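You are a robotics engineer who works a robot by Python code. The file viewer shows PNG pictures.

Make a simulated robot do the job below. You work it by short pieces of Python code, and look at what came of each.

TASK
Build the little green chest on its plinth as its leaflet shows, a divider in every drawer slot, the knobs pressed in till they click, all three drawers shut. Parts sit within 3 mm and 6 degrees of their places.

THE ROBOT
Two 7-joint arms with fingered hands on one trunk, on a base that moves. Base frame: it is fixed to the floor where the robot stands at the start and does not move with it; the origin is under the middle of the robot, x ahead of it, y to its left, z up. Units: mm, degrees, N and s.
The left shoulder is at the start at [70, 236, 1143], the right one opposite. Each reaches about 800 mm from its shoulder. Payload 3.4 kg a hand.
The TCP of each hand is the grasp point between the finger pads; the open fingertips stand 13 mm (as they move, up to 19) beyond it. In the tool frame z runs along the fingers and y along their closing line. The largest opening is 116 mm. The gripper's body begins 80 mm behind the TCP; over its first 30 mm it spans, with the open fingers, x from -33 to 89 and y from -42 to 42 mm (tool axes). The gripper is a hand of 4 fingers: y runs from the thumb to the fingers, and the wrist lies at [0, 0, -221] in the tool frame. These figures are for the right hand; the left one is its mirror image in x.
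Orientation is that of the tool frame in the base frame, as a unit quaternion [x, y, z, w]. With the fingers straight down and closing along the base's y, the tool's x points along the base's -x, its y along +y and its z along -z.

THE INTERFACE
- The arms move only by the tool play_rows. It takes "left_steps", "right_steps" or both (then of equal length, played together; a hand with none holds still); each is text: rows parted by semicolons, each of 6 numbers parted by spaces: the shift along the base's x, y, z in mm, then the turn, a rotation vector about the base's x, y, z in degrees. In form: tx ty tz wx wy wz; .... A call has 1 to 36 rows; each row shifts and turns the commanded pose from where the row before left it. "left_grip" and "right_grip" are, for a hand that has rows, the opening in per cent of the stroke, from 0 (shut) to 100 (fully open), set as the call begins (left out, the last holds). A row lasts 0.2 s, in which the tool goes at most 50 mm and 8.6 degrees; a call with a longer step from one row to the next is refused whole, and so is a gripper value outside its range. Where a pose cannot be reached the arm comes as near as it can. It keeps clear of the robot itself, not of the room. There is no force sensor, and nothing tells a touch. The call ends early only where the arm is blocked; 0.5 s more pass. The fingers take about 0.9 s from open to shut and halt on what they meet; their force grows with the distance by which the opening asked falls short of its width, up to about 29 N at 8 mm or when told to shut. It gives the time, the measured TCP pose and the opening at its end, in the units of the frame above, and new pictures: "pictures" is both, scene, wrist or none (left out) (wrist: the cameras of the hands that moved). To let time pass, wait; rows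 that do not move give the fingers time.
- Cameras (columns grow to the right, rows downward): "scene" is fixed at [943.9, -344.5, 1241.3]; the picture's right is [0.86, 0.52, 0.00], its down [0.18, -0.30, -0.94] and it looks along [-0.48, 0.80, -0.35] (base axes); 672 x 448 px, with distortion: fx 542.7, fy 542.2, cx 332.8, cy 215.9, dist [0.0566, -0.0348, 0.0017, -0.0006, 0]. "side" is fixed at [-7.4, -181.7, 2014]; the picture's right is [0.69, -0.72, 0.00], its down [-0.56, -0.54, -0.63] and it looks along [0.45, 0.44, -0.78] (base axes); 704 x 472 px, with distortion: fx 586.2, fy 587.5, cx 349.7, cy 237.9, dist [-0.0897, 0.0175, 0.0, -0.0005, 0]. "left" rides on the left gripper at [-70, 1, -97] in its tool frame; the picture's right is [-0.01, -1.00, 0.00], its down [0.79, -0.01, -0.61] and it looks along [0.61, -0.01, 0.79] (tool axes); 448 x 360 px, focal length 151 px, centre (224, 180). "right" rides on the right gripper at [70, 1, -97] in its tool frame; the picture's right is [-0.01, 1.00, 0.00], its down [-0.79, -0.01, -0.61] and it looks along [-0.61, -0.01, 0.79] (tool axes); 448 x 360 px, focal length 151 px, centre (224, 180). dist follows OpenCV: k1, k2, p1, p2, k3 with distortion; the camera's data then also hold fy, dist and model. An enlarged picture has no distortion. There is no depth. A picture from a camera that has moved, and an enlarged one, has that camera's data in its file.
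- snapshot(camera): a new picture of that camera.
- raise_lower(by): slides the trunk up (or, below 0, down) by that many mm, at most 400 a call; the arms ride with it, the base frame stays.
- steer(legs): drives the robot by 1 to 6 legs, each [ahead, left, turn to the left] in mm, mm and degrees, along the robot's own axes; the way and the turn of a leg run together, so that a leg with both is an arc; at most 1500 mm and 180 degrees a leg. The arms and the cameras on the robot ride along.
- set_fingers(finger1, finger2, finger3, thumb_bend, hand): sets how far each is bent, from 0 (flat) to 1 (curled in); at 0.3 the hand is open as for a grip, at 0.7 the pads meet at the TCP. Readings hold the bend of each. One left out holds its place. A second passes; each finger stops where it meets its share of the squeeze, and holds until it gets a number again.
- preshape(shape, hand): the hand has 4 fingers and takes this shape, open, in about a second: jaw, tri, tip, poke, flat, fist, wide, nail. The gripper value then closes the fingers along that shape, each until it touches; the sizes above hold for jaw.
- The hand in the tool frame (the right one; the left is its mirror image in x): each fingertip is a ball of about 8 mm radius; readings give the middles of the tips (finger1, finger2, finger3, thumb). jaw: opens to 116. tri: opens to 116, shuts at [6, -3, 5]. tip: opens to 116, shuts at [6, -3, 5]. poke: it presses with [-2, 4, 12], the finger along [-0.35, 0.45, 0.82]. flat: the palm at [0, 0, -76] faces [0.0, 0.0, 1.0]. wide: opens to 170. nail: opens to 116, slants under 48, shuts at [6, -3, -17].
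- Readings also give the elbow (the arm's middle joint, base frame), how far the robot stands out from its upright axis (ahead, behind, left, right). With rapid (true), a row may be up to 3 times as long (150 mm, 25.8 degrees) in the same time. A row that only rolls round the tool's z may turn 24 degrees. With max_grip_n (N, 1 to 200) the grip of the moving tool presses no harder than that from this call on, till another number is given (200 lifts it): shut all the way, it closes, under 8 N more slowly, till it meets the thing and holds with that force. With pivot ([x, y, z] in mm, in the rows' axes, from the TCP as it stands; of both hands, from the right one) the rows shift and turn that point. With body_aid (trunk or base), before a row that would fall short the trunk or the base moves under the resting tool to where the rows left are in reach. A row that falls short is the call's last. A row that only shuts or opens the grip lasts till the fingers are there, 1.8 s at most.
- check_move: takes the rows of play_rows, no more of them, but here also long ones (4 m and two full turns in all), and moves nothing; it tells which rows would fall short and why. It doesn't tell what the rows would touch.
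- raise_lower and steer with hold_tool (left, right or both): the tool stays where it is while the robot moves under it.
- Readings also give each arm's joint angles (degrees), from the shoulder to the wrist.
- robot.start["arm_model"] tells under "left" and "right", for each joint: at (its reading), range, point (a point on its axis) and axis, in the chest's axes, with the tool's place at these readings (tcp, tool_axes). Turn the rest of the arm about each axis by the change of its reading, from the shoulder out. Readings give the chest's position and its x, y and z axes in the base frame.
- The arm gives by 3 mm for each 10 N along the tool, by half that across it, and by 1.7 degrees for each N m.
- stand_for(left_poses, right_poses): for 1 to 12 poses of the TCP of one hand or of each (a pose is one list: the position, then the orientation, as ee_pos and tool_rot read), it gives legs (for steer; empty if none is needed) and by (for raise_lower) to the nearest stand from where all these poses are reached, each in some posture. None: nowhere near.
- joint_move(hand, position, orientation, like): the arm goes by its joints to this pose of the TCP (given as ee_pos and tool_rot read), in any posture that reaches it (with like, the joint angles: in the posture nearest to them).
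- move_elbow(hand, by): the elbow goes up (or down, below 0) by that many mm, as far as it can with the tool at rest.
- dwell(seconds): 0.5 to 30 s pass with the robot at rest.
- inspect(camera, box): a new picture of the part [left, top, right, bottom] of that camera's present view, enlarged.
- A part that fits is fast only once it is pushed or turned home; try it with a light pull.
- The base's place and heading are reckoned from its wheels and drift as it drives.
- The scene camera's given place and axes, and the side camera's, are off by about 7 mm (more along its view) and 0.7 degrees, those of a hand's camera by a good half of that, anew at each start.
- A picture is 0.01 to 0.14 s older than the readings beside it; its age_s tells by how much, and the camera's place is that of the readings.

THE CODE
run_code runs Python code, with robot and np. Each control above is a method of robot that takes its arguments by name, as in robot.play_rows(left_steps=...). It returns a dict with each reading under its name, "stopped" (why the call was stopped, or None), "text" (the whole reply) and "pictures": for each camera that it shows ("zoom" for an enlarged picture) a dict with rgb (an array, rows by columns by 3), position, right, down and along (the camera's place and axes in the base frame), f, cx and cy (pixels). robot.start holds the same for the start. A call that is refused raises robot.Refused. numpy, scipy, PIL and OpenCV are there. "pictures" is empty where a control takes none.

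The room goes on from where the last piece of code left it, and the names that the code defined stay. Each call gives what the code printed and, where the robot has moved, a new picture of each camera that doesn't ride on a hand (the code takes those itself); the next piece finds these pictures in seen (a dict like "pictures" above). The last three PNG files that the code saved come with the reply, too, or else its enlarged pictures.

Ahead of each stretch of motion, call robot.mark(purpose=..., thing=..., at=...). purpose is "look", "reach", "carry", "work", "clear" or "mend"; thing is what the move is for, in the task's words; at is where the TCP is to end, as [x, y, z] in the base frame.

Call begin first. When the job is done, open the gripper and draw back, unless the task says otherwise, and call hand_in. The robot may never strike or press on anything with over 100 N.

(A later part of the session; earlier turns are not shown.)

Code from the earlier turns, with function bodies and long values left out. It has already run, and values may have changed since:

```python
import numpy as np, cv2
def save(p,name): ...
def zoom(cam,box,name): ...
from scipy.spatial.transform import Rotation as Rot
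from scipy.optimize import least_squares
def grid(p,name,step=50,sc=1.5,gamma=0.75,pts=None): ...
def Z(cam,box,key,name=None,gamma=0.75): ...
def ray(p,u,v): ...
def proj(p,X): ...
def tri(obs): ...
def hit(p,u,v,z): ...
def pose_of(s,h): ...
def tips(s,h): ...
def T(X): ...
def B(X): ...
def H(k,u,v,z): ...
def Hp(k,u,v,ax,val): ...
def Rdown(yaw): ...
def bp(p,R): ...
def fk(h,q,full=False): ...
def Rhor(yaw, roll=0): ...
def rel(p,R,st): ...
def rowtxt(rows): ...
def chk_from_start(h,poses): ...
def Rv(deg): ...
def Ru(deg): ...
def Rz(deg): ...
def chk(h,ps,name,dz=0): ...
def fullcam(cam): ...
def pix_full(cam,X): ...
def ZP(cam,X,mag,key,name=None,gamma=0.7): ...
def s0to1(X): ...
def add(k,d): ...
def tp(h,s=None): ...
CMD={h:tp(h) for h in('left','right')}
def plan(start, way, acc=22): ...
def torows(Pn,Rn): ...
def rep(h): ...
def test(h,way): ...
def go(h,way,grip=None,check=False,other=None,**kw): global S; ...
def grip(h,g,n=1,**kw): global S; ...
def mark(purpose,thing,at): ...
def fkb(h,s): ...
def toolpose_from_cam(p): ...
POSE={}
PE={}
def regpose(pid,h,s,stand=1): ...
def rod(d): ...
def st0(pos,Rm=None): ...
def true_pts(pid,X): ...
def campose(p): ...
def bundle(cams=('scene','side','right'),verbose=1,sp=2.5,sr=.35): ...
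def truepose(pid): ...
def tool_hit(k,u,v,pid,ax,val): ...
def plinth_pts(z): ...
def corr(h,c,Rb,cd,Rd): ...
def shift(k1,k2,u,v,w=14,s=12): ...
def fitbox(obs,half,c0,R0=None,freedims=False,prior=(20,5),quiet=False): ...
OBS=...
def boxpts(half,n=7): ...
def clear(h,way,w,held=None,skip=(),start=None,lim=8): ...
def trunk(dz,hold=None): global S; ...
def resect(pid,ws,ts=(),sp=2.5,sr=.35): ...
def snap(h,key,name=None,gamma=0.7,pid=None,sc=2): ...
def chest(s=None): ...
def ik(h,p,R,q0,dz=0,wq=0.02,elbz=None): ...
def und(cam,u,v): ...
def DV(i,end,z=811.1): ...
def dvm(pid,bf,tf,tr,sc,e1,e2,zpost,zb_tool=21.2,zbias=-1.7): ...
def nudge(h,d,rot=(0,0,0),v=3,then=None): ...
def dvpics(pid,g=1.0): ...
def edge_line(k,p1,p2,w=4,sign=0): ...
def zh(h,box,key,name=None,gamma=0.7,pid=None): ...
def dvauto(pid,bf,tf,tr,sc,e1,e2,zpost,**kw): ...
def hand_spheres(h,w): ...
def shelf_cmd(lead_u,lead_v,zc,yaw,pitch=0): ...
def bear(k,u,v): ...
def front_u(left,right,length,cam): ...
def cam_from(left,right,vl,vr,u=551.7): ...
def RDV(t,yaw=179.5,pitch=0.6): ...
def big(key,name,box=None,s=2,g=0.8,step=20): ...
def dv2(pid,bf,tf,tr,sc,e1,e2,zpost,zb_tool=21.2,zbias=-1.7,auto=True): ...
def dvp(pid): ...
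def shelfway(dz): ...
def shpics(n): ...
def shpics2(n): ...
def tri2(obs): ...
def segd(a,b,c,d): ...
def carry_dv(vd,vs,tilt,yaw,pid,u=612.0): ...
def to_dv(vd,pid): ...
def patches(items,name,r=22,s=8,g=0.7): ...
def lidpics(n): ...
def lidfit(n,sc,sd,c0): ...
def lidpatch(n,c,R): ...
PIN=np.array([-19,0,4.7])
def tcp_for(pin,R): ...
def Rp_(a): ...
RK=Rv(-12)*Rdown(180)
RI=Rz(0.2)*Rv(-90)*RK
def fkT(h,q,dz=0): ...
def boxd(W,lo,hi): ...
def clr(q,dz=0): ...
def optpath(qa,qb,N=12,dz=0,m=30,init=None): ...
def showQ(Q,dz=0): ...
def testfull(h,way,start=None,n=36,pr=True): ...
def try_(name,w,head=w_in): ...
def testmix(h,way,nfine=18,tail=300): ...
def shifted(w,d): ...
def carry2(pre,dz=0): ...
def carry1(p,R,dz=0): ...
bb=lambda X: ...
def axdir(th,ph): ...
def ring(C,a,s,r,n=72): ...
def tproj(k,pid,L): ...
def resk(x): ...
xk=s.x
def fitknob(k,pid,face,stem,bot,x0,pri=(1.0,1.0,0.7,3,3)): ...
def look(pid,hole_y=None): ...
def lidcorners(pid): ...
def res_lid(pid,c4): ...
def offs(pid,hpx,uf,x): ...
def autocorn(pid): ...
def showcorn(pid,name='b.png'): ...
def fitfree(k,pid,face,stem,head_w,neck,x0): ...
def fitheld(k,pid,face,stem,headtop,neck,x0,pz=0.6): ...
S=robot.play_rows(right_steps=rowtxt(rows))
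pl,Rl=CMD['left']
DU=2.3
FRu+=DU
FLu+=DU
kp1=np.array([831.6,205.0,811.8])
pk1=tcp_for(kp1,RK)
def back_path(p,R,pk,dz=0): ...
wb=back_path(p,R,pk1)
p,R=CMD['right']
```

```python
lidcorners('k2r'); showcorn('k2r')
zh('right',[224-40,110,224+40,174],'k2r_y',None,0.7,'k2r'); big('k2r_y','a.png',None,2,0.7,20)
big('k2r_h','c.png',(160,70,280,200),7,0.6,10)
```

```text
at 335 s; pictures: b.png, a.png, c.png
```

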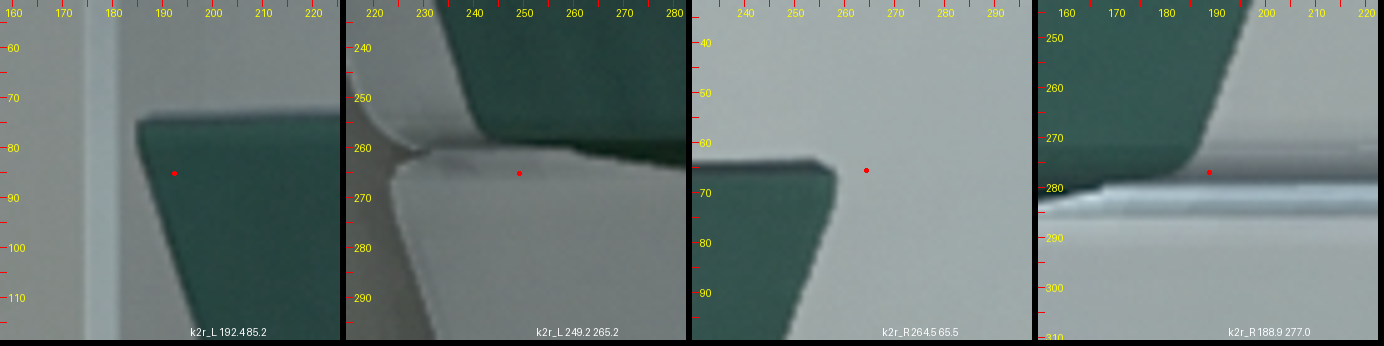

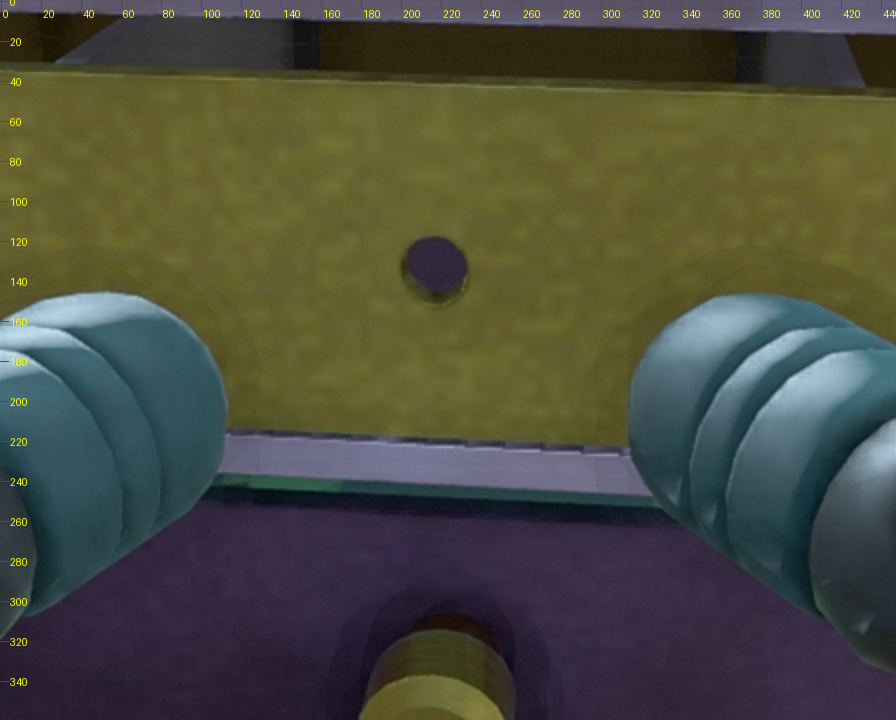

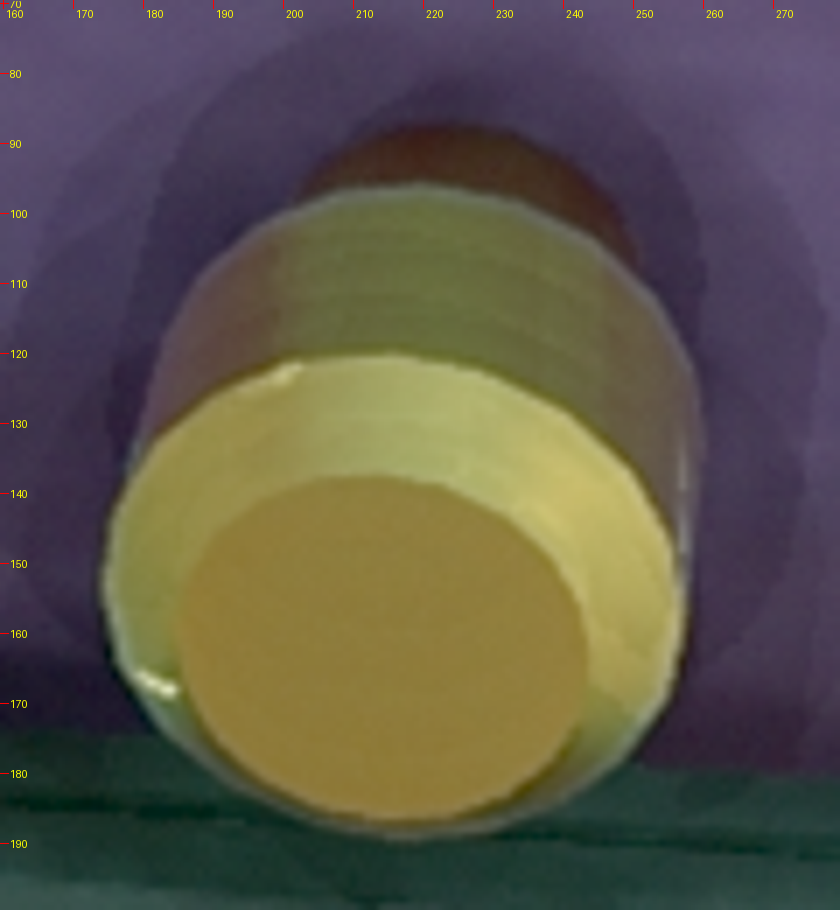

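```python
res_lid('k2r',[(183.3,74),(242,258.5),(260,63.3),(184.5,276.3)])
x0=np.array([-12,0,20,8,-5.])
xr,Cr,ar=fitheld('k2r_h','k2r',[183.3,242,137.2,187],None,120,(222.5,86.8),x0,pz=30)
print('purple top',Hp('k2r_h',220,33.5,0,556.7),'bottom',Hp('k2r_h',270,180,0,556.7))
for uf in (555.3,556.7): print('yel',uf,Hp('k2r_y',216.3,134.3,0,uf),Hp('k2r_y',216,40,0,uf)[2],Hp('k2r_y',216,218,0,uf)[2],Hp('k2r_w',69.5,170,0,uf),Hp('k2r_w',388,179,0,uf))
for uf in (552.3,553.6): print('red',uf,Hp('k2r_w',220.8,111.8,0,uf),Hp('k2r_w',35.5,65,0,uf),Hp('k2r_w',428,64.5,0,uf),Hp('k2r_w',58.5,150,0,uf),Hp('k2r_w',399,158,0,uf))
p,R=CMD['right']
wb=back_path(p,R,pk1)[2:]; test('right',wb); clear('right',wb,26,lim=14)
```

```text
k2r [-0.02 -0.69 -0.36 -0.21  0.12 -0.13] [[0.4, 1.4], [-0.7, -1.2], [0.3, 0.5], [-0.2, -0.7]]
knob [-23.72  -0.34  24.48   3.13   5.04] [-0.3  0.2 -0.1 -0.2  0.3  0.1  0.   0.1]
top [540.55 262.19 818.43] axis [1.   0.02 0.01] pitch 0.8 tip [565.12 262.61 818.79] shoulder [557.74 262.49 818.68]
purple top [556.7 262.9 834.5] bottom [556.7  253.23 804.99]
yel 555.3 [555.3  263.52 857.33] 872.2555772135598 842.4478584579655 [555.3  334.72 871.95] [555.3  192.52 872.33]
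yel 556.7 [556.7  263.69 856.91] 871.9809728134055 841.8790624101275 [556.7  335.59 871.67] [556.7  191.99 872.06]
red 552.3 [552.3  263.42 895.81] [552.3  335.73 910.44] [552.3  191.5  910.43] [552.3  335.6  880.71] [552.3  191.81 880.92]
red 553.6 [553.6  263.58 895.77] [553.6  336.56 910.54] [553.6  190.98 910.52] [553.6  336.44 880.53] [553.6  191.3  880.74]
20 rows
every row is in reach
20 rows; close: ['hand-kn1 11.2 @100%', 'hand-knobP 13.5 @3%']
at 335 s; pictures: scene, side
```

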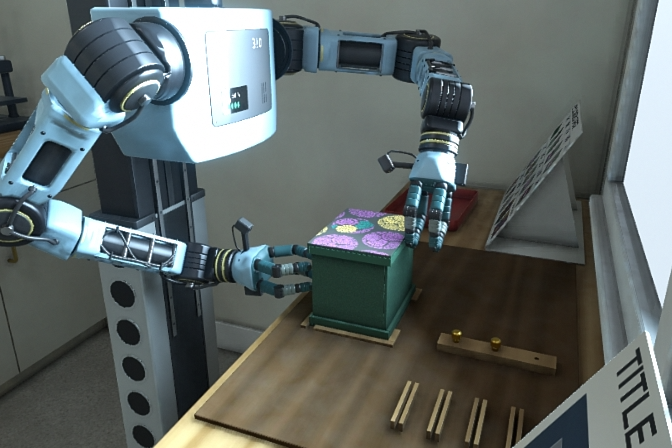

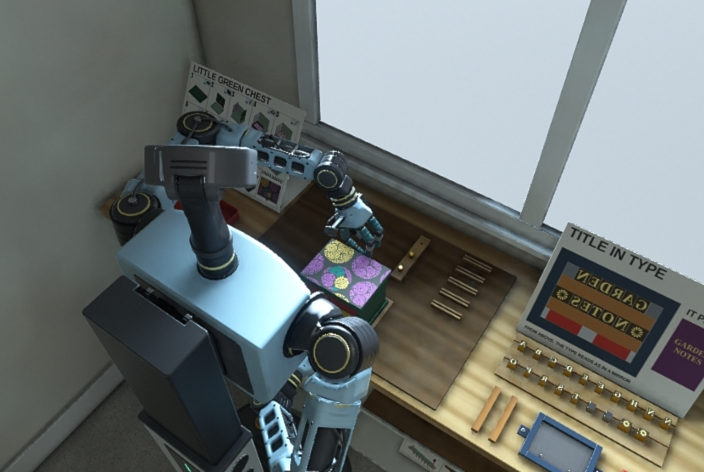

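```python
pk1=np.array([849.0,202.5,818.75])
wb=back_path(p,R,pk1)[2:]; wb[-1]=(pk1+[0,0,16],RK,20)
mark('reach','knob',pk1)
ok=go('right',wb,check=True)
def lookpick(pid,kx):
    regpose(pid,'right',S); print(S['right_fingertips'])
    ZP('scene',bb([kx,204,822.]),6.0,pid+'_s'); big(pid+'_s','a.png',(260,170,400,370),5,0.7,10)
    zh('right',[224-37,150,224+37,210],pid+'_h',None,0.7,pid); big(pid+'_h','b.png',None,2,0.7,20)
    tt=tips(S,'right'); print(T(tt)); print(proj(pid+'_h',tt).round(1),proj(pid+'_s',tt).round(1))
lookpick('k1a',831)
```

```text
right t 340.4 tcp [848.09 202.61 835.2 ] err [-0.91  0.11  0.45] rot err [-0.08  0.02  0.27] w 27.0 q [38.3, -1.4, -22.4, 71.2, 8.4, -96.2, 111.8] elb [522.  92. 990.] chest z 1188.6 
[[18.5, 20.6, 5.4], [-19.3, 21.2, 3.9], [-19.2, -21.1, 4.9], [19.1, -20.6, 3.7]]
[[867.4  182.1  833.79]
 [830.12 181.31 827.41]
 [830.23 223.61 826.39]
 [867.45 223.3  835.51]]
[[377.5 -22.9]
 [357.2 221.9]
 [ 69.  216.4]
 [ 37.6 -21.4]] [[498.  263.8]
 [323.5 255.5]
 [345.6 167.6]
 [512.8 165.9]]
at 340 s; pictures: scene, side, a.png, b.png
```

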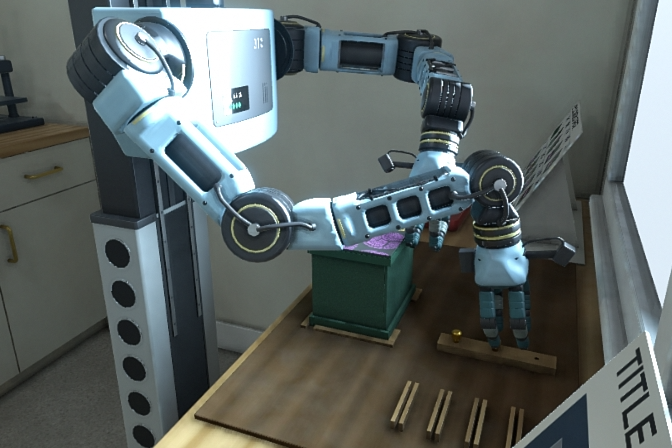

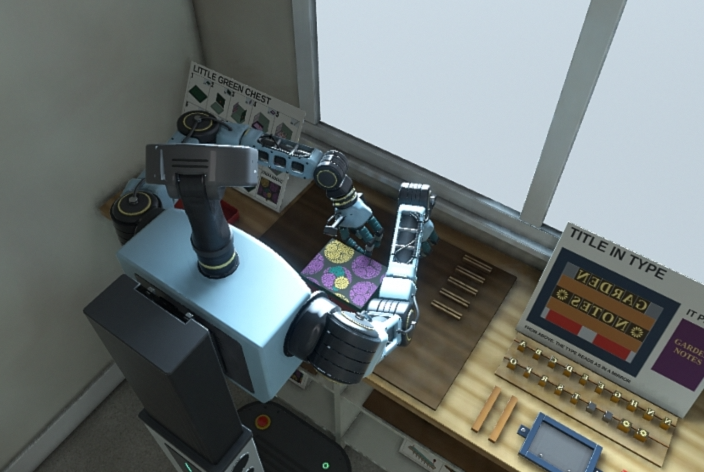

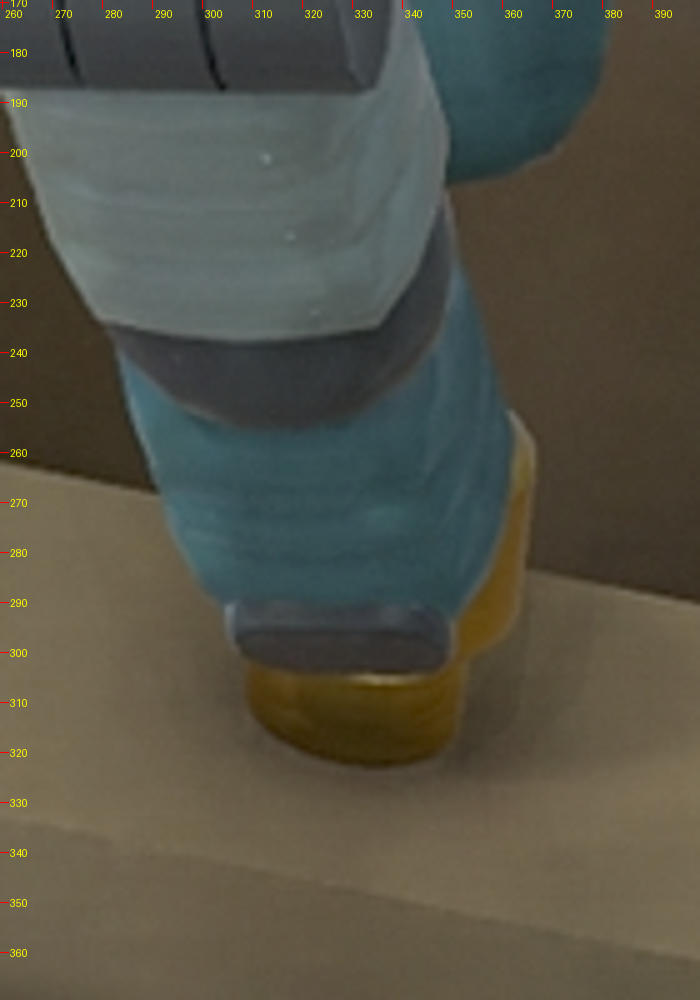

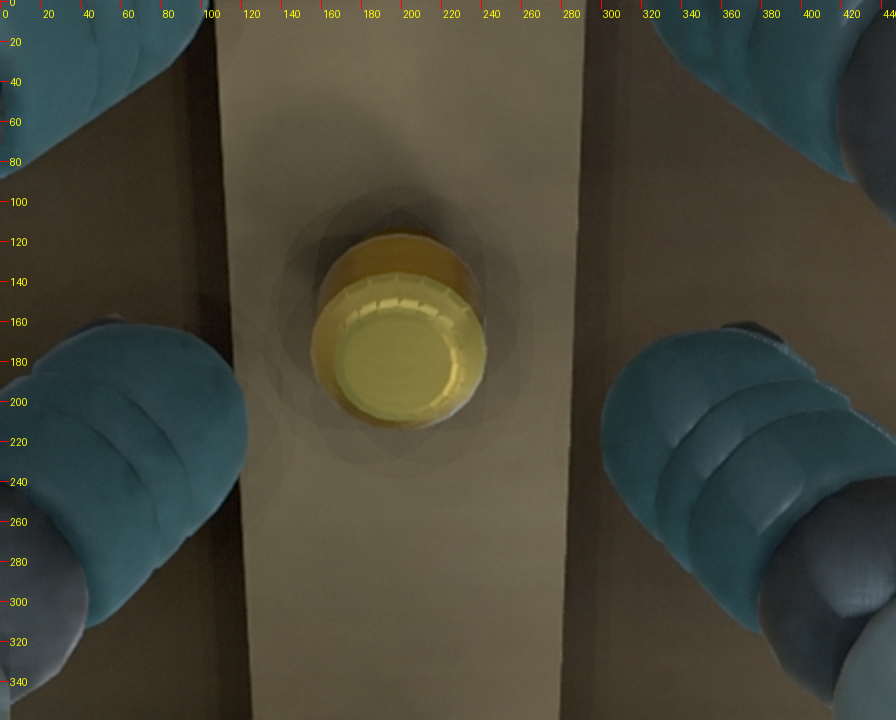

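```python
big('k1a_h','a.png',(145,105,255,225),7,0.6,10); big('s13d','b.png',(300,165,400,275),8,0.6,10)
```

```text
at 340 s; pictures: a.png, b.png
```

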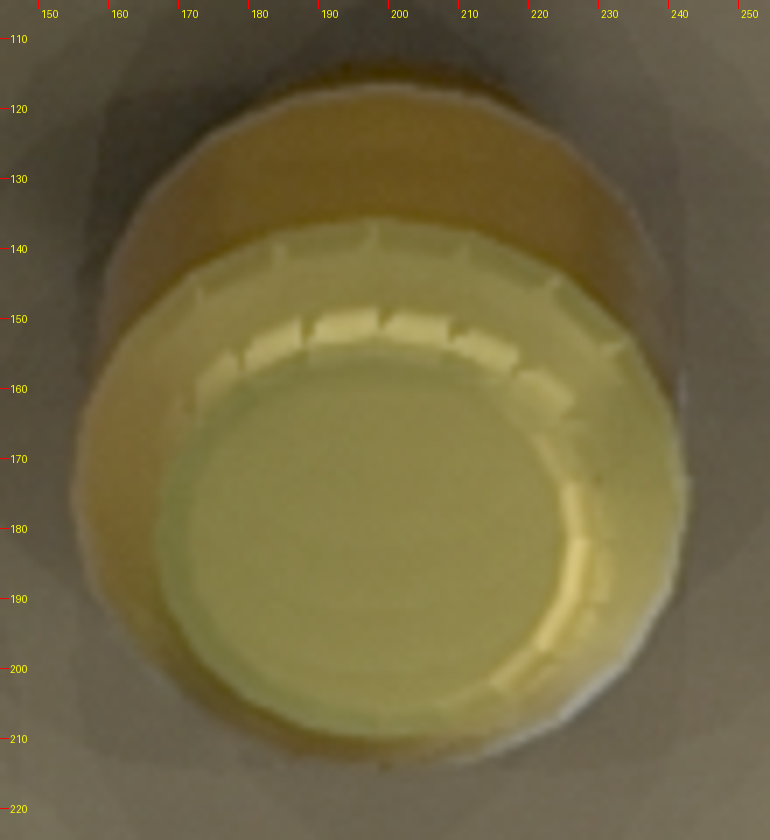

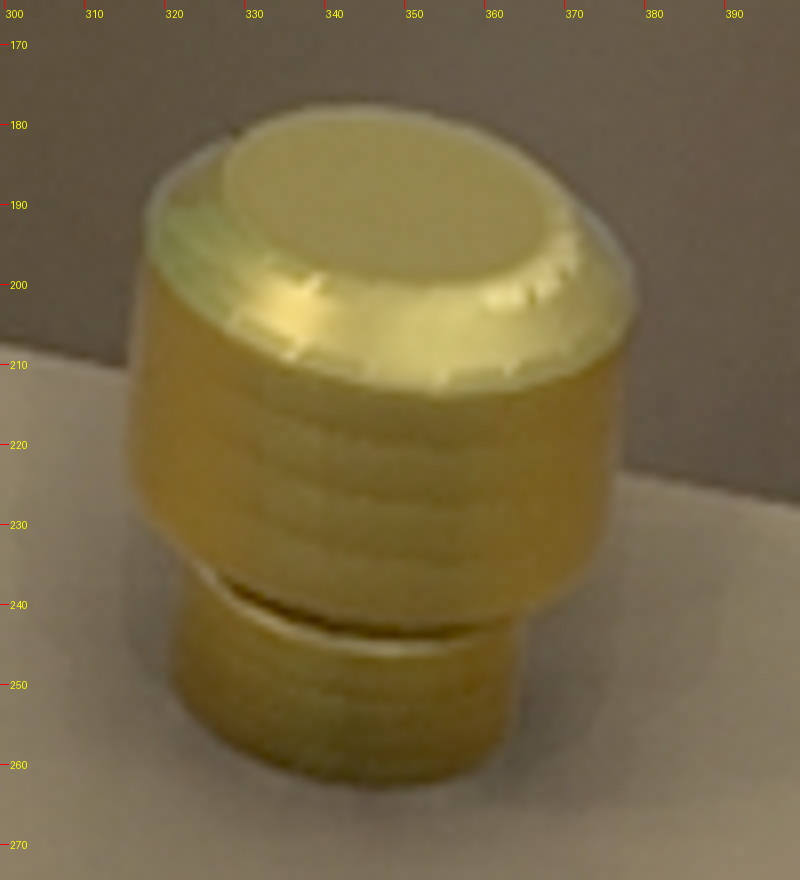

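```python
def pickfit(pid,ringpx,skey,ringS,fing,K0):
    tt=POSE[pid]['tips']; dn=np.array([0,0,-1.])
    def r_(x):
        PE[pid]=np.r_[x[3:6],0,0,0]; K=x[:3]; t=np.linspace(0,2*np.pi,72); Rg=K+[0,0,-2]+7*np.stack([np.cos(t),np.sin(t),0*t],1)
        q=proj(pid+'_h',B(Rg)); r=list((np.array([q[:,0].min(),q[:,0].max(),q[:,1].min(),q[:,1].max()])-ringpx)/.6)
        r+=list((proj(skey,bb(K+[0,0,-2]))-ringS)/1.0)
        o=POSE[pid]; tip=o['p']+o['R'].apply([-19,np.array(o['s']['right_fingertips'])[1,1],4.6])
        r+=list((proj(pid+'_s',true_pts(pid,tip))-fing)/[1.5,2.5]); r+=list(x[3:6]/1.5); r+=list((K-K0)/[2,1,1]); return np.array(r)
    s=least_squares(r_,np.r_[K0,0,0,0]); r=r_(s.x); pT,RT_=truepose(pid); pin=pT+RT_.apply([-19,0,4.8])
    print('K',s.x[:3],'e',s.x[3:],r.round(1)); print('pin',pin,'K-pin',s.x[:3]-pin,'true-CMD',pT-CMD['right'][0]); return s.x[:3]-pin
d1=pickfit('k1a',[154.3,243,135.5,214.5],'s13d',(348.2,196.5),(326,262),np.array([831.4,204.8,814.8]))
```

```text
K [831.35 204.86 815.22] e [ 0.24 -0.04 -0.82] [ 0.6 -0.6 -0.5  0.5 -0.   0.1 -0.  -0.1  0.2 -0.  -0.5 -0.   0.1  0.4]
pin [830.74 202.48 825.74] K-pin [  0.61   2.38 -10.52] true-CMD [-0.67  0.07 -0.37]
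at 340 s; pictures: none, as the robot has not moved
```

```python
p,R=CMD['right']; d=np.array([0.4,2.4,-14.4])
go('right',[(p+[d[0],d[1],-6],R,8,3),(p+d,R,8)])
lookpick('k1b',831); big('k1b_h','c.png',(160,160,270,290),7,0.6,10)
```

```text
right t 341.7 tcp [848.44 206.   820.4 ] err [-0.96  1.1   0.05] rot err [0.02 0.02 0.39] w 27.0 q [37.7, -1.8, -22.6, 69.3, 7.9, -93.7, 111.8] elb [520.  94. 991.] chest z 1188.5 
[[18.5, 20.6, 5.4], [-19.3, 21.2, 3.9], [-19.2, -21.1, 4.9], [19.1, -20.6, 3.7]]
[[867.8  185.53 818.95]
 [830.52 184.68 812.57]
 [830.53 226.98 811.63]
 [867.75 226.73 820.75]]
[[377.5 -22.9]
 [357.2 221.9]
 [ 69.  216.4]
 [ 37.6 -21.4]] [[493.5 312.4]
 [321.  303.4]
 [342.6 213.8]
 [508.1 213. ]]
at 342 s; pictures: scene, side, a.png, b.png, c.png
```

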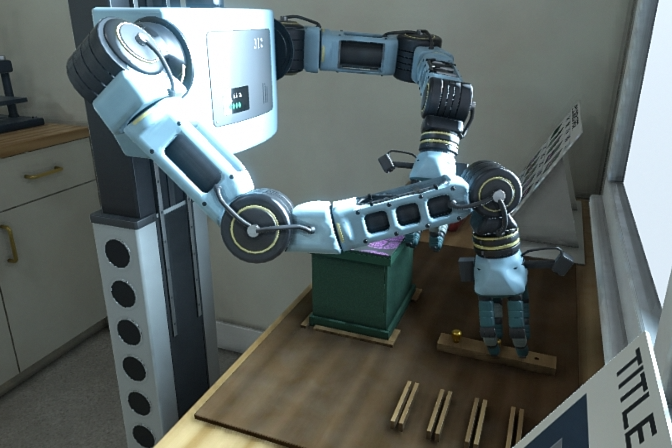

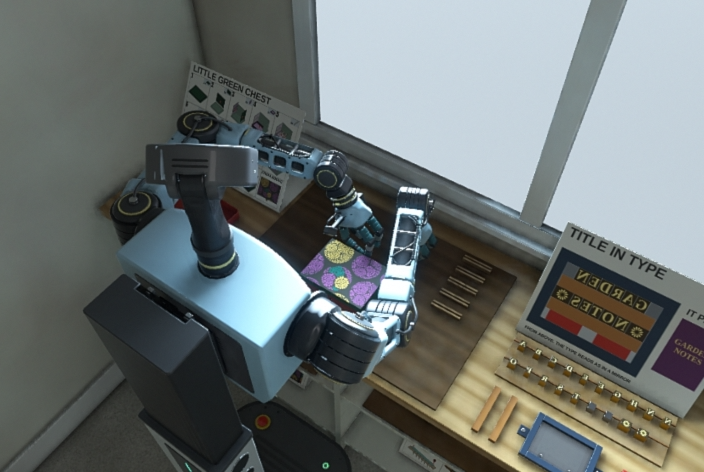

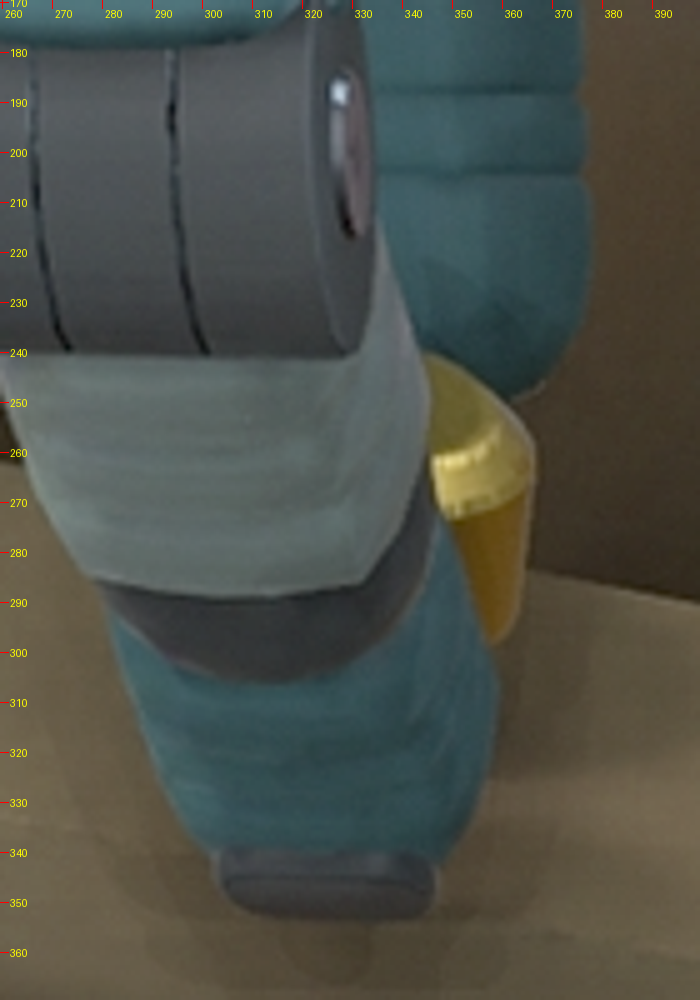

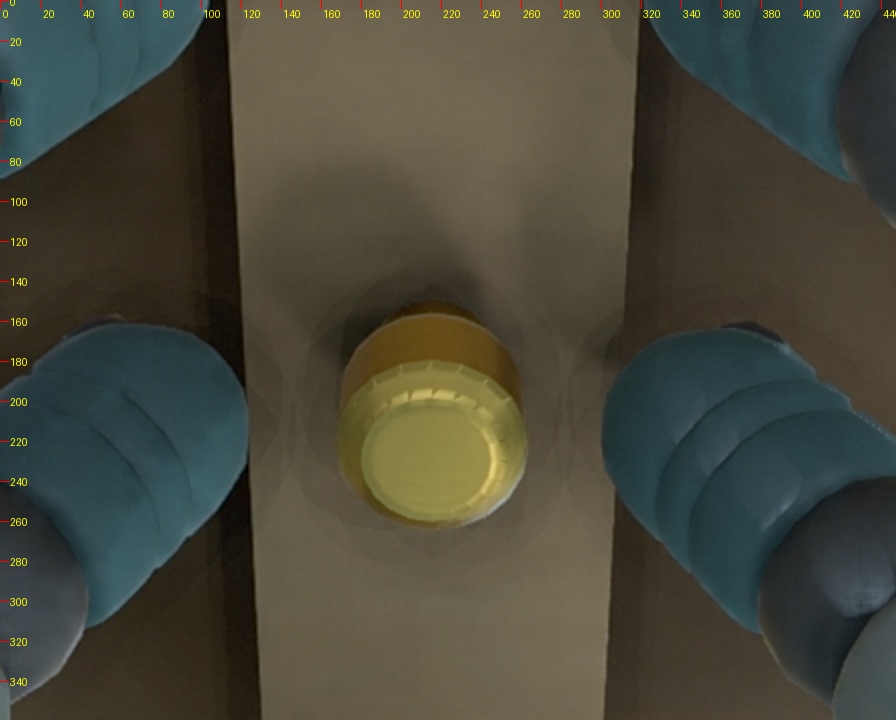

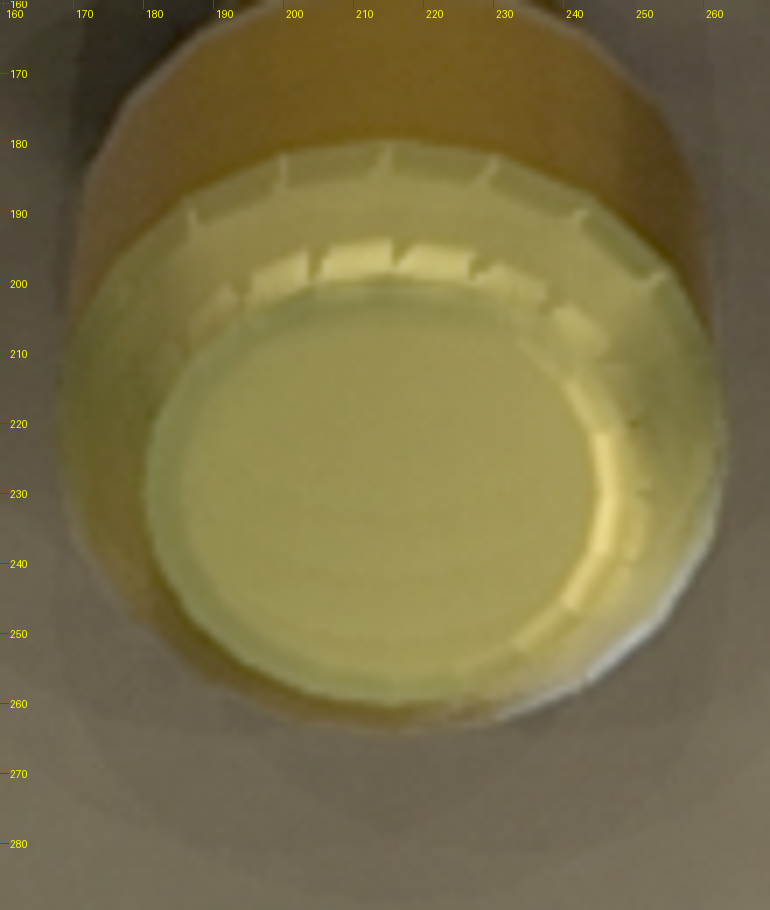

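```python
d1=pickfit('k1b',[167.3,262.3,179.2,263.8],'s13d',(348.2,196.5),(323,311),np.array([831.4,204.8,815.0]))
if abs(d1[0])<0.55 and abs(d1[1])<0.9:
    grip('right',0,2,max_grip_n=5)
    lookpick('k1c',831)
```

```text
K [831.22 204.94 815.1 ] e [ 0.45 -0.52 -0.48] [-1.2  1.1 -0.5  0.4 -0.6  0.2  0.8 -0.6  0.3 -0.3 -0.3 -0.1  0.1  0.1]
pin [831.3  205.35 811.28] K-pin [-0.08 -0.41  3.81] true-CMD [-0.51  0.57 -0.43]
right t 343.6 tcp [848.51 206.39 820.8 ] err [-0.89  1.49  0.45] rot err [0.02 0.02 0.39] w 3.0 q [37.7, -1.9, -22.6, 69.3, 7.9, -93.7, 111.8] elb [520.  94. 991.] chest z 1188.5 
tips [[18.5, 5.2, 4.4], [-18.8, 14.7, 4.6], [-19.4, -11.7, 3.9], [19.2, -6.8, 4.5]] bend [0.71, 0.66, 0.67, 0.71]
[[18.5, 5.2, 4.4], [-18.8, 14.7, 4.6], [-19.4, -11.7, 3.9], [19.2, -6.8, 4.5]]
[[867.55 201.32 820.34]
 [831.17 191.58 812.39]
 [830.26 217.97 812.96]
 [868.18 213.33 820.39]]
[[251.5 -19.3]
 [312.5 216.1]
 [132.2 222. ]
 [152.4 -25. ]] [[498.6 270.5]
 [327.5 288.9]
 [337.4 227.9]
 [505.4 243.9]]
at 344 s; pictures: scene, side, a.png, b.png
```

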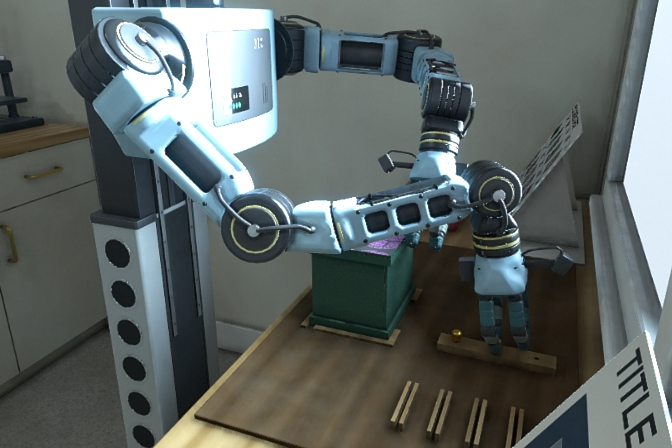

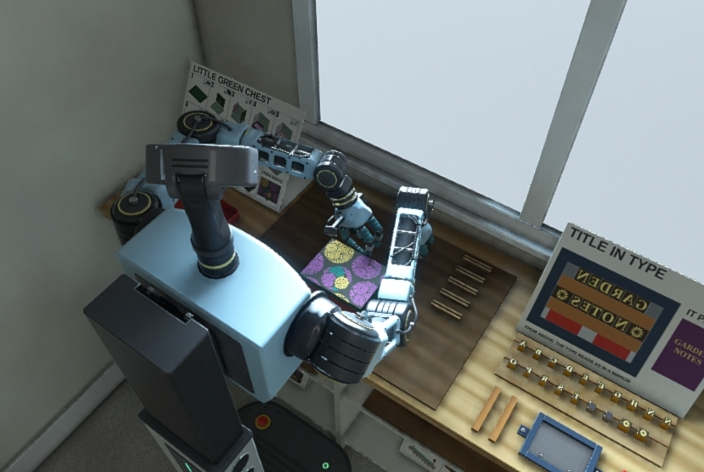

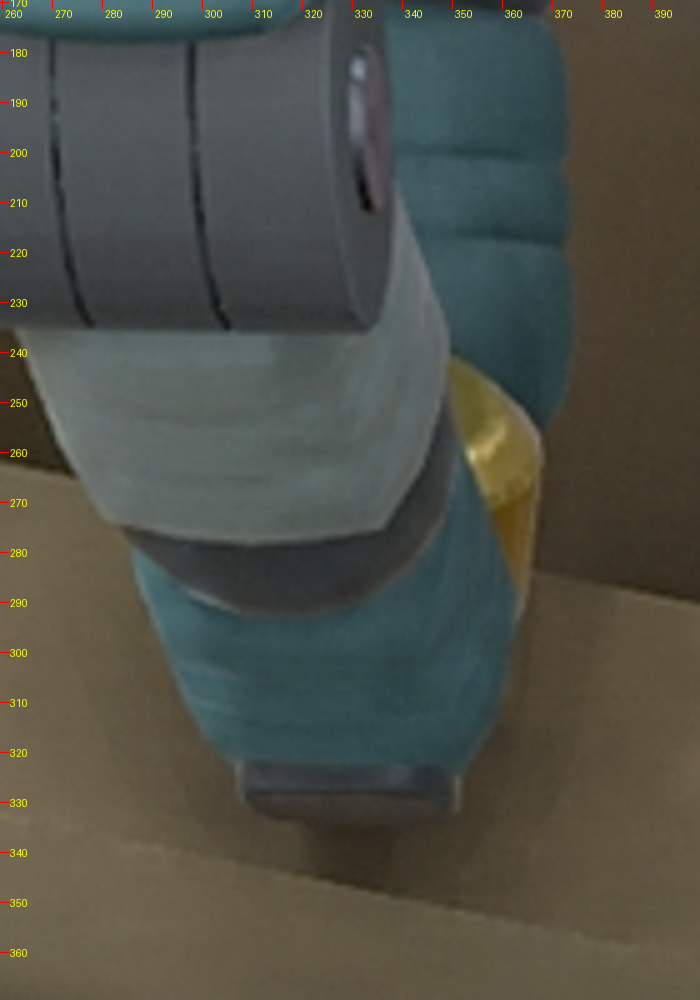

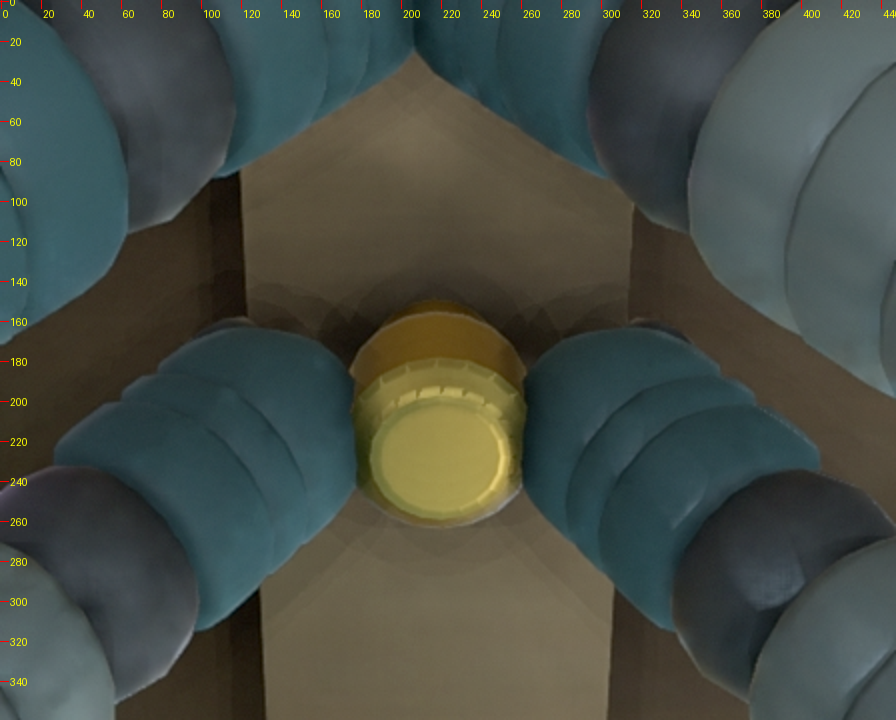

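```python
p,R=CMD['right']
a0=np.array([-np.sin(np.radians(12)),0,np.cos(np.radians(12))]); top1=np.array([-19,1.0,4.6])-3.7*a0; x1=np.r_[top1,12,0]
TIP=top1+a0*xk[6]
def carry_to(p,R,preC):
    z=preC[2]
    return [(p+[0,0,12],R,8,2),(p+[0,0,28],R,20,10),((min(800,p[0]-25),122,866),Rz(25)*Rp_(40),44,60),((650,108,max(862,z-25)),Rz(40)*Rp_(62),44,60),((512,122,z-12),Rz(42)*Rp_(79),40,30),((510,178,z-8),Rz(35)*Rp_(83),40,25),((512,250,z-3),Rz(12)*Rp_(88),40,25),(preC,RI,20)]
preC=np.array([551,263.7,856.85])-RI.apply(TIP)-[-1.6,1.15,0.0]; print(preC)
w=carry_to(p,R,preC); kb=(p+R.apply(PIN)+[0,0,-8.5],Rot.identity(),[7,7,12.3])
clear('right',w,10,held=kb,lim=15,skip=('kn1','knobs'))
if test('right',w):
    mark('carry','knob',preC+[13,0,0])
    ok=go('right',w,check=True)
    look('k1e'); big('k1e_h','c.png',None,2,0.7,20); big('k1e_w','b.png',None,2,0.7,20)
```

```text
[523.27 263.45 874.48]
25 rows; close: ['hand-yellowIn 9.0 @100%', 'held-mat 4.5 @0%', 'held-table 11.0 @0%', 'held-purple 7.8 @96%', 'held-sideR 14.1 @71%', 'held-yellowIn -3.1 @100%']
25 rows
every row is in reach
right t 349.9 tcp [521.48 263.79 876.  ] err [-1.78  0.35  1.52] rot err [-0.44 -0.11  0.  ] w 2.2 q [-45.6, 9.1, -44.2, 102.2, 31.9, 62.8, 36.8] elb [153.  47. 982.] chest z 1188.8 
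[[18.5, 5.2, 4.4], [-18.3, 13.6, 3.6], [-19.4, -11.7, 3.9], [19.2, -6.8, 4.5]]
at 350 s; pictures: scene, side, a.png, c.png, b.png
```

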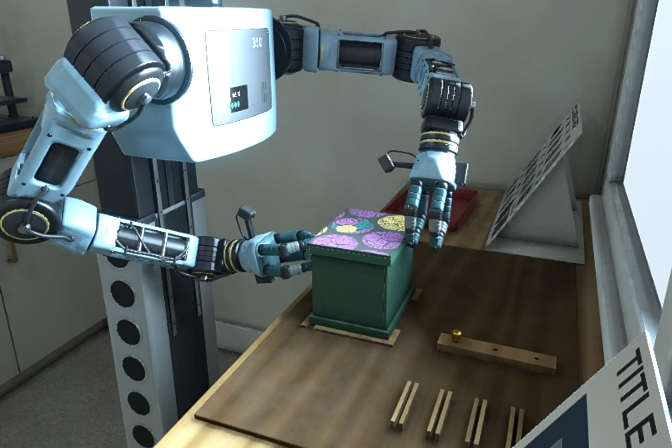

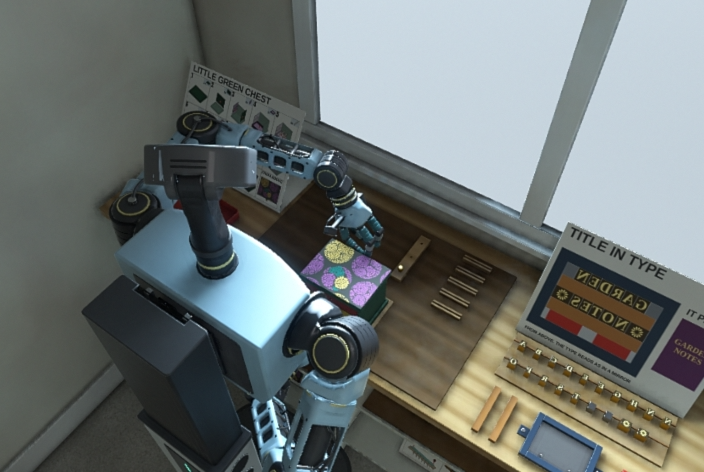

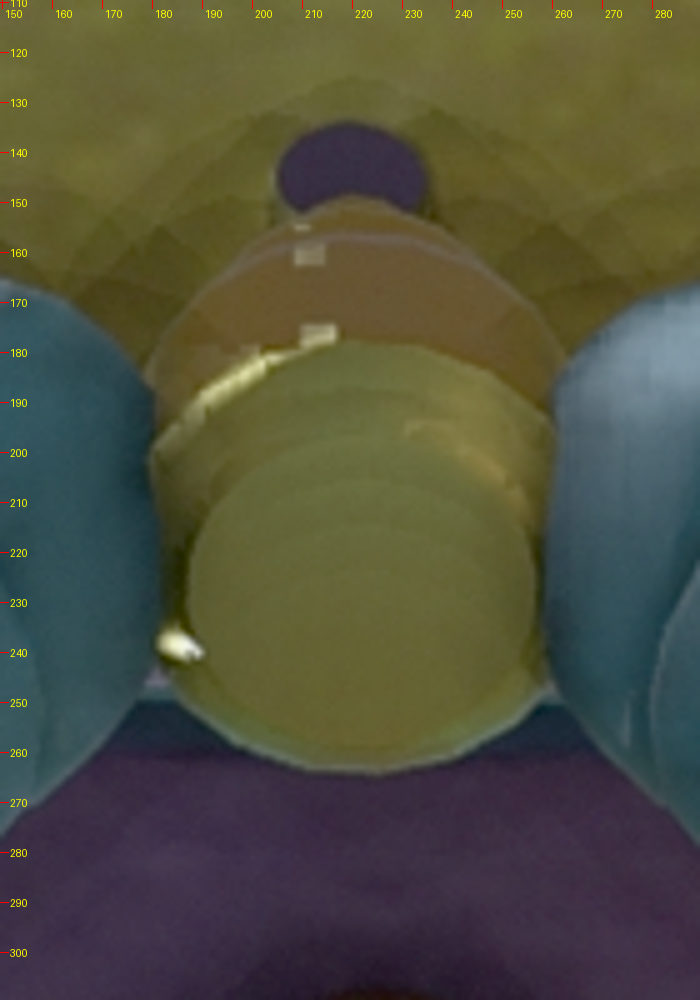

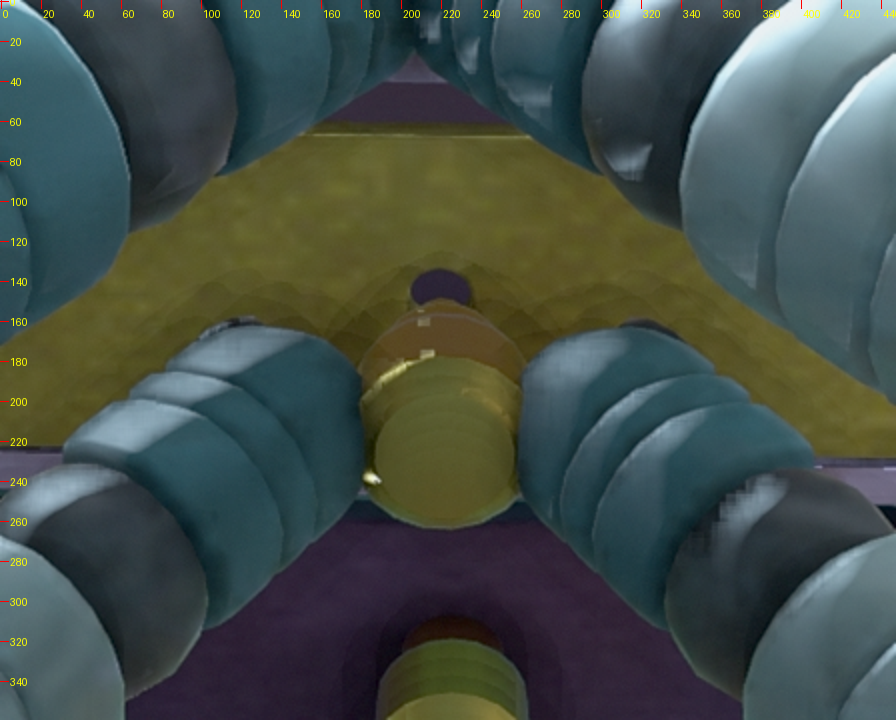

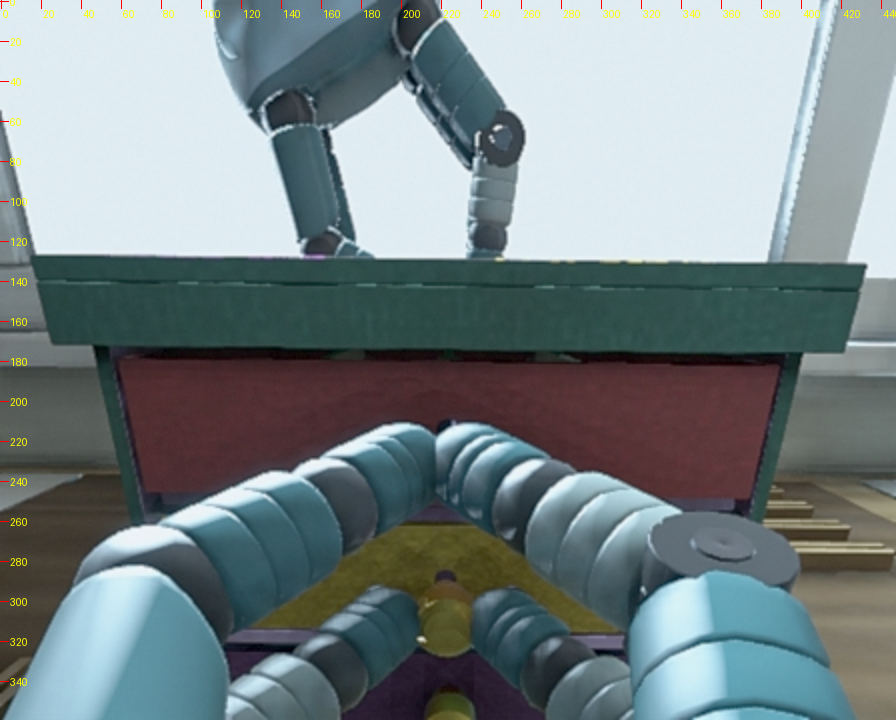

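```python
lidcorners('k1e'); showcorn('k1e')
zh('right',[224-13,171,224+13,196],'k1e_z',None,0.7,'k1e'); big('k1e_z','a.png',(100,0,348,360),3,0.5,10)
```

```text
at 350 s; pictures: b.png, a.png
```

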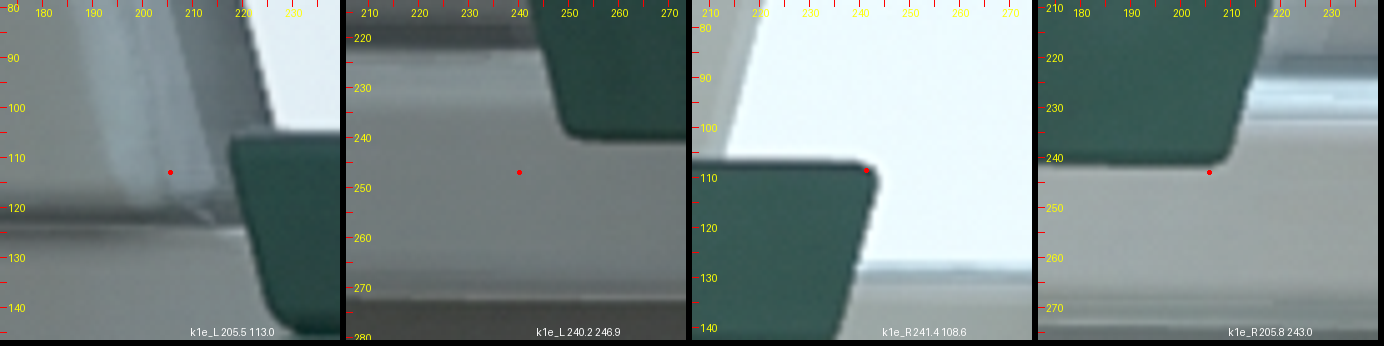

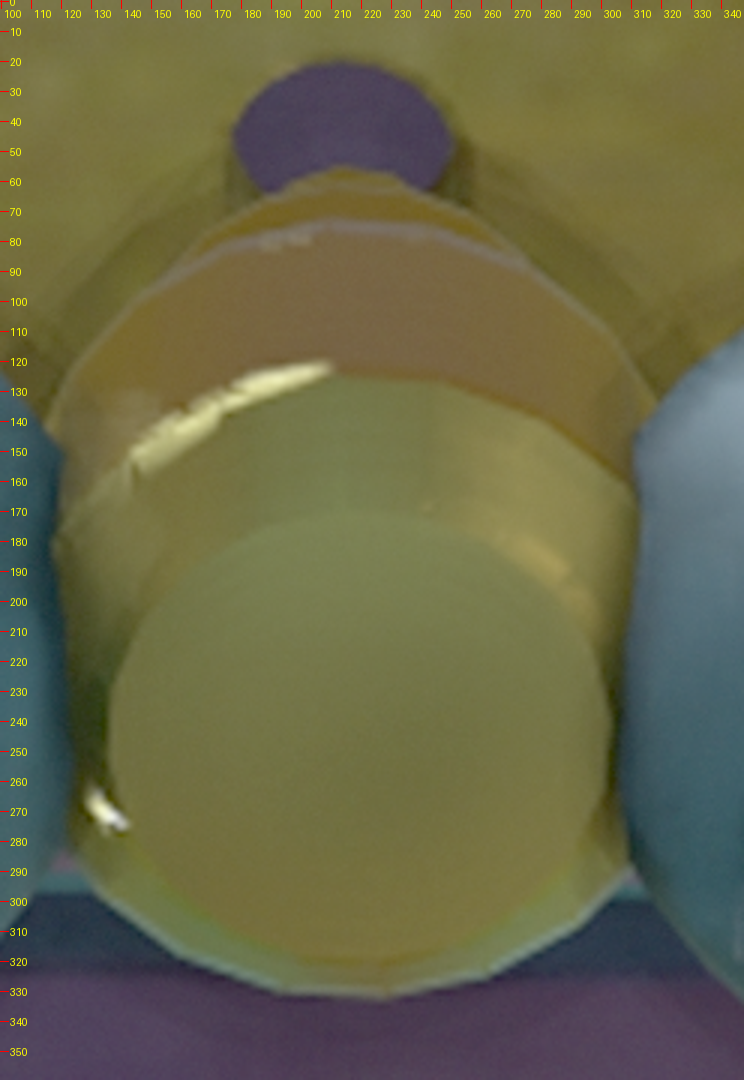

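```python
res_lid('k1e',[(216.3,104.7),(249.5,240.3),(245,106.5),(209.3,241.5)])
def fitheld2(k,pid,face,stem,headtop,neck,x0,pz=0.4,sg=1.6):
    def r_(x):
        C=x[:3]; a=axdir(x[3],x[4]); r=[]
        q=tproj(k,pid,ring(C,a,0,xk[7])); r+=list((np.array([q[:,0].min(),q[:,0].max(),q[:,1].min(),q[:,1].max()])-face)/sg)
        if stem is not None: q=tproj(k,pid,ring(C,a,xk[6]-.3,2.5)); r+=[(q[:,0].mean()-stem[0])/sg,(q[:,1].min()-stem[1])/sg]
        q=tproj(k,pid,ring(C,a,2,7)); r+=[(q[:,1].min()-headtop)/sg/1.5]
        q=tproj(k,pid,ring(C,a,xk[5],5)); r+=[(q[:,1].min()-neck[1])/sg/1.5,(q[:,0].mean()-neck[0])/sg/1.5,(x[2]-x0[2])/pz]
        return np.array(r)
    s=least_squares(r_,x0[:5]); x=s.x; print('knob',x,r_(x).round(1))
    pT,RT_=truepose(pid); a=RT_.apply(axdir(*x[3:5])); C=pT+RT_.apply(x[:3]); print('top',C,'axis',a,'pitch',np.degrees(np.arcsin(a[2])).round(1),'tip',C+a*xk[6],'shoulder',C+a*xk[5])
    pin=pT+RT_.apply([-19,x[1],4.4]); d=pin-C; print('s',round(d@a,2),'pin off',d-(d@a)*a,'true-CMD',pT-CMD['right'][0]); return x,C,a
x1e,C1,a1=fitheld2('k1e_z','k1e',[136,303.5,169,319],(216,55),123.5,(217,60.5),x1)
for uf in (556.3,557.0): 
    h_=Hp('k1e_z',214,19.5,0,uf)-[0,0,2.92]; print(uf,'hole',h_,'to hole',h_-(C1+a1*xk[6]),'edges',Hp('k1e_h',220,67,0,uf)[2],Hp('k1e_h',430,228,0,uf)[2],Hp('k1e_h',15,222.5,0,uf)[2])
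print('purple top',Hp('k1e_z',340,326,0,556.7))
```

```text
k1e [-0.97  0.79 -0.62 -0.24 -0.04  0.02] [[-0.2, 1.0], [0.0, -0.8], [0.2, 0.6], [-0.1, -0.7]]
knob [-17.99   1.52   0.91  13.9   -1.17] [ 0.2 -0.2  0.1 -0.2  0.   0.2  0.1 -0.3 -0.  -0.2]
top [525.2  262.89 858.01] axis [ 1.    0.02 -0.03] pitch -1.8 tip [549.76 263.48 857.25] shoulder [542.39 263.3  857.48]
s 3.63 pin off [-0.   -0.08 -0.14] true-CMD [-2.75  1.14  0.91]
556.3 hole [556.3  263.74 856.72] to hole [ 6.54  0.26 -0.53] edges 871.7768344142006 841.8228840352657 841.737991572359
557.0 hole [557.   263.74 856.43] to hole [ 7.24  0.27 -0.82] edges 871.5455404560983 841.4472629128478 841.361961412459
purple top [556.7  253.8  834.03]
at 350 s; pictures: none, as the robot has not moved
```

```python
tip1=C1+a1*xk[6]; pT,RT_=truepose('k1e')
D=Rz(-0.8)*Rv(-1.8); tgt=np.array([555.7,263.74,856.65])
p,R=CMD['right']; pn=tgt+D.apply(pT-tip1)-(pT-p)
print(pn-p)
ok=go('right',[(p+(pn-p)*[0.6,1,1],D*R,4,1),(pn,D*R,2.5)])
def look2(pid):
    look(pid); lidcorners(pid); showcorn(pid)
    zh('right',[224-13,171,224+13,196],pid+'_z',None,0.7,pid); big(pid+'_z','a.png',(100,0,348,360),3,0.5,10); big(pid+'_h','c.png',None,2,0.7,20)
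look2('k1f')
```

```text
[ 5.4   0.68 -1.53]
right t 351.1 tcp [527.52 264.73 874.4 ] err [-1.16  0.6   1.45] rot err [-0.35 -0.02  0.32] w 2.2 q [-43.6, 8.3, -44.0, 99.9, 31.4, 64.3, 37.8] elb [160.  53. 980.] chest z 1188.9 
[[18.5, 5.2, 4.4], [-18.3, 13.6, 3.6], [-19.4, -10.6, 3.8], [19.2, -6.8, 4.5]]
at 351 s; pictures: scene, side, b.png, a.png, c.png
```

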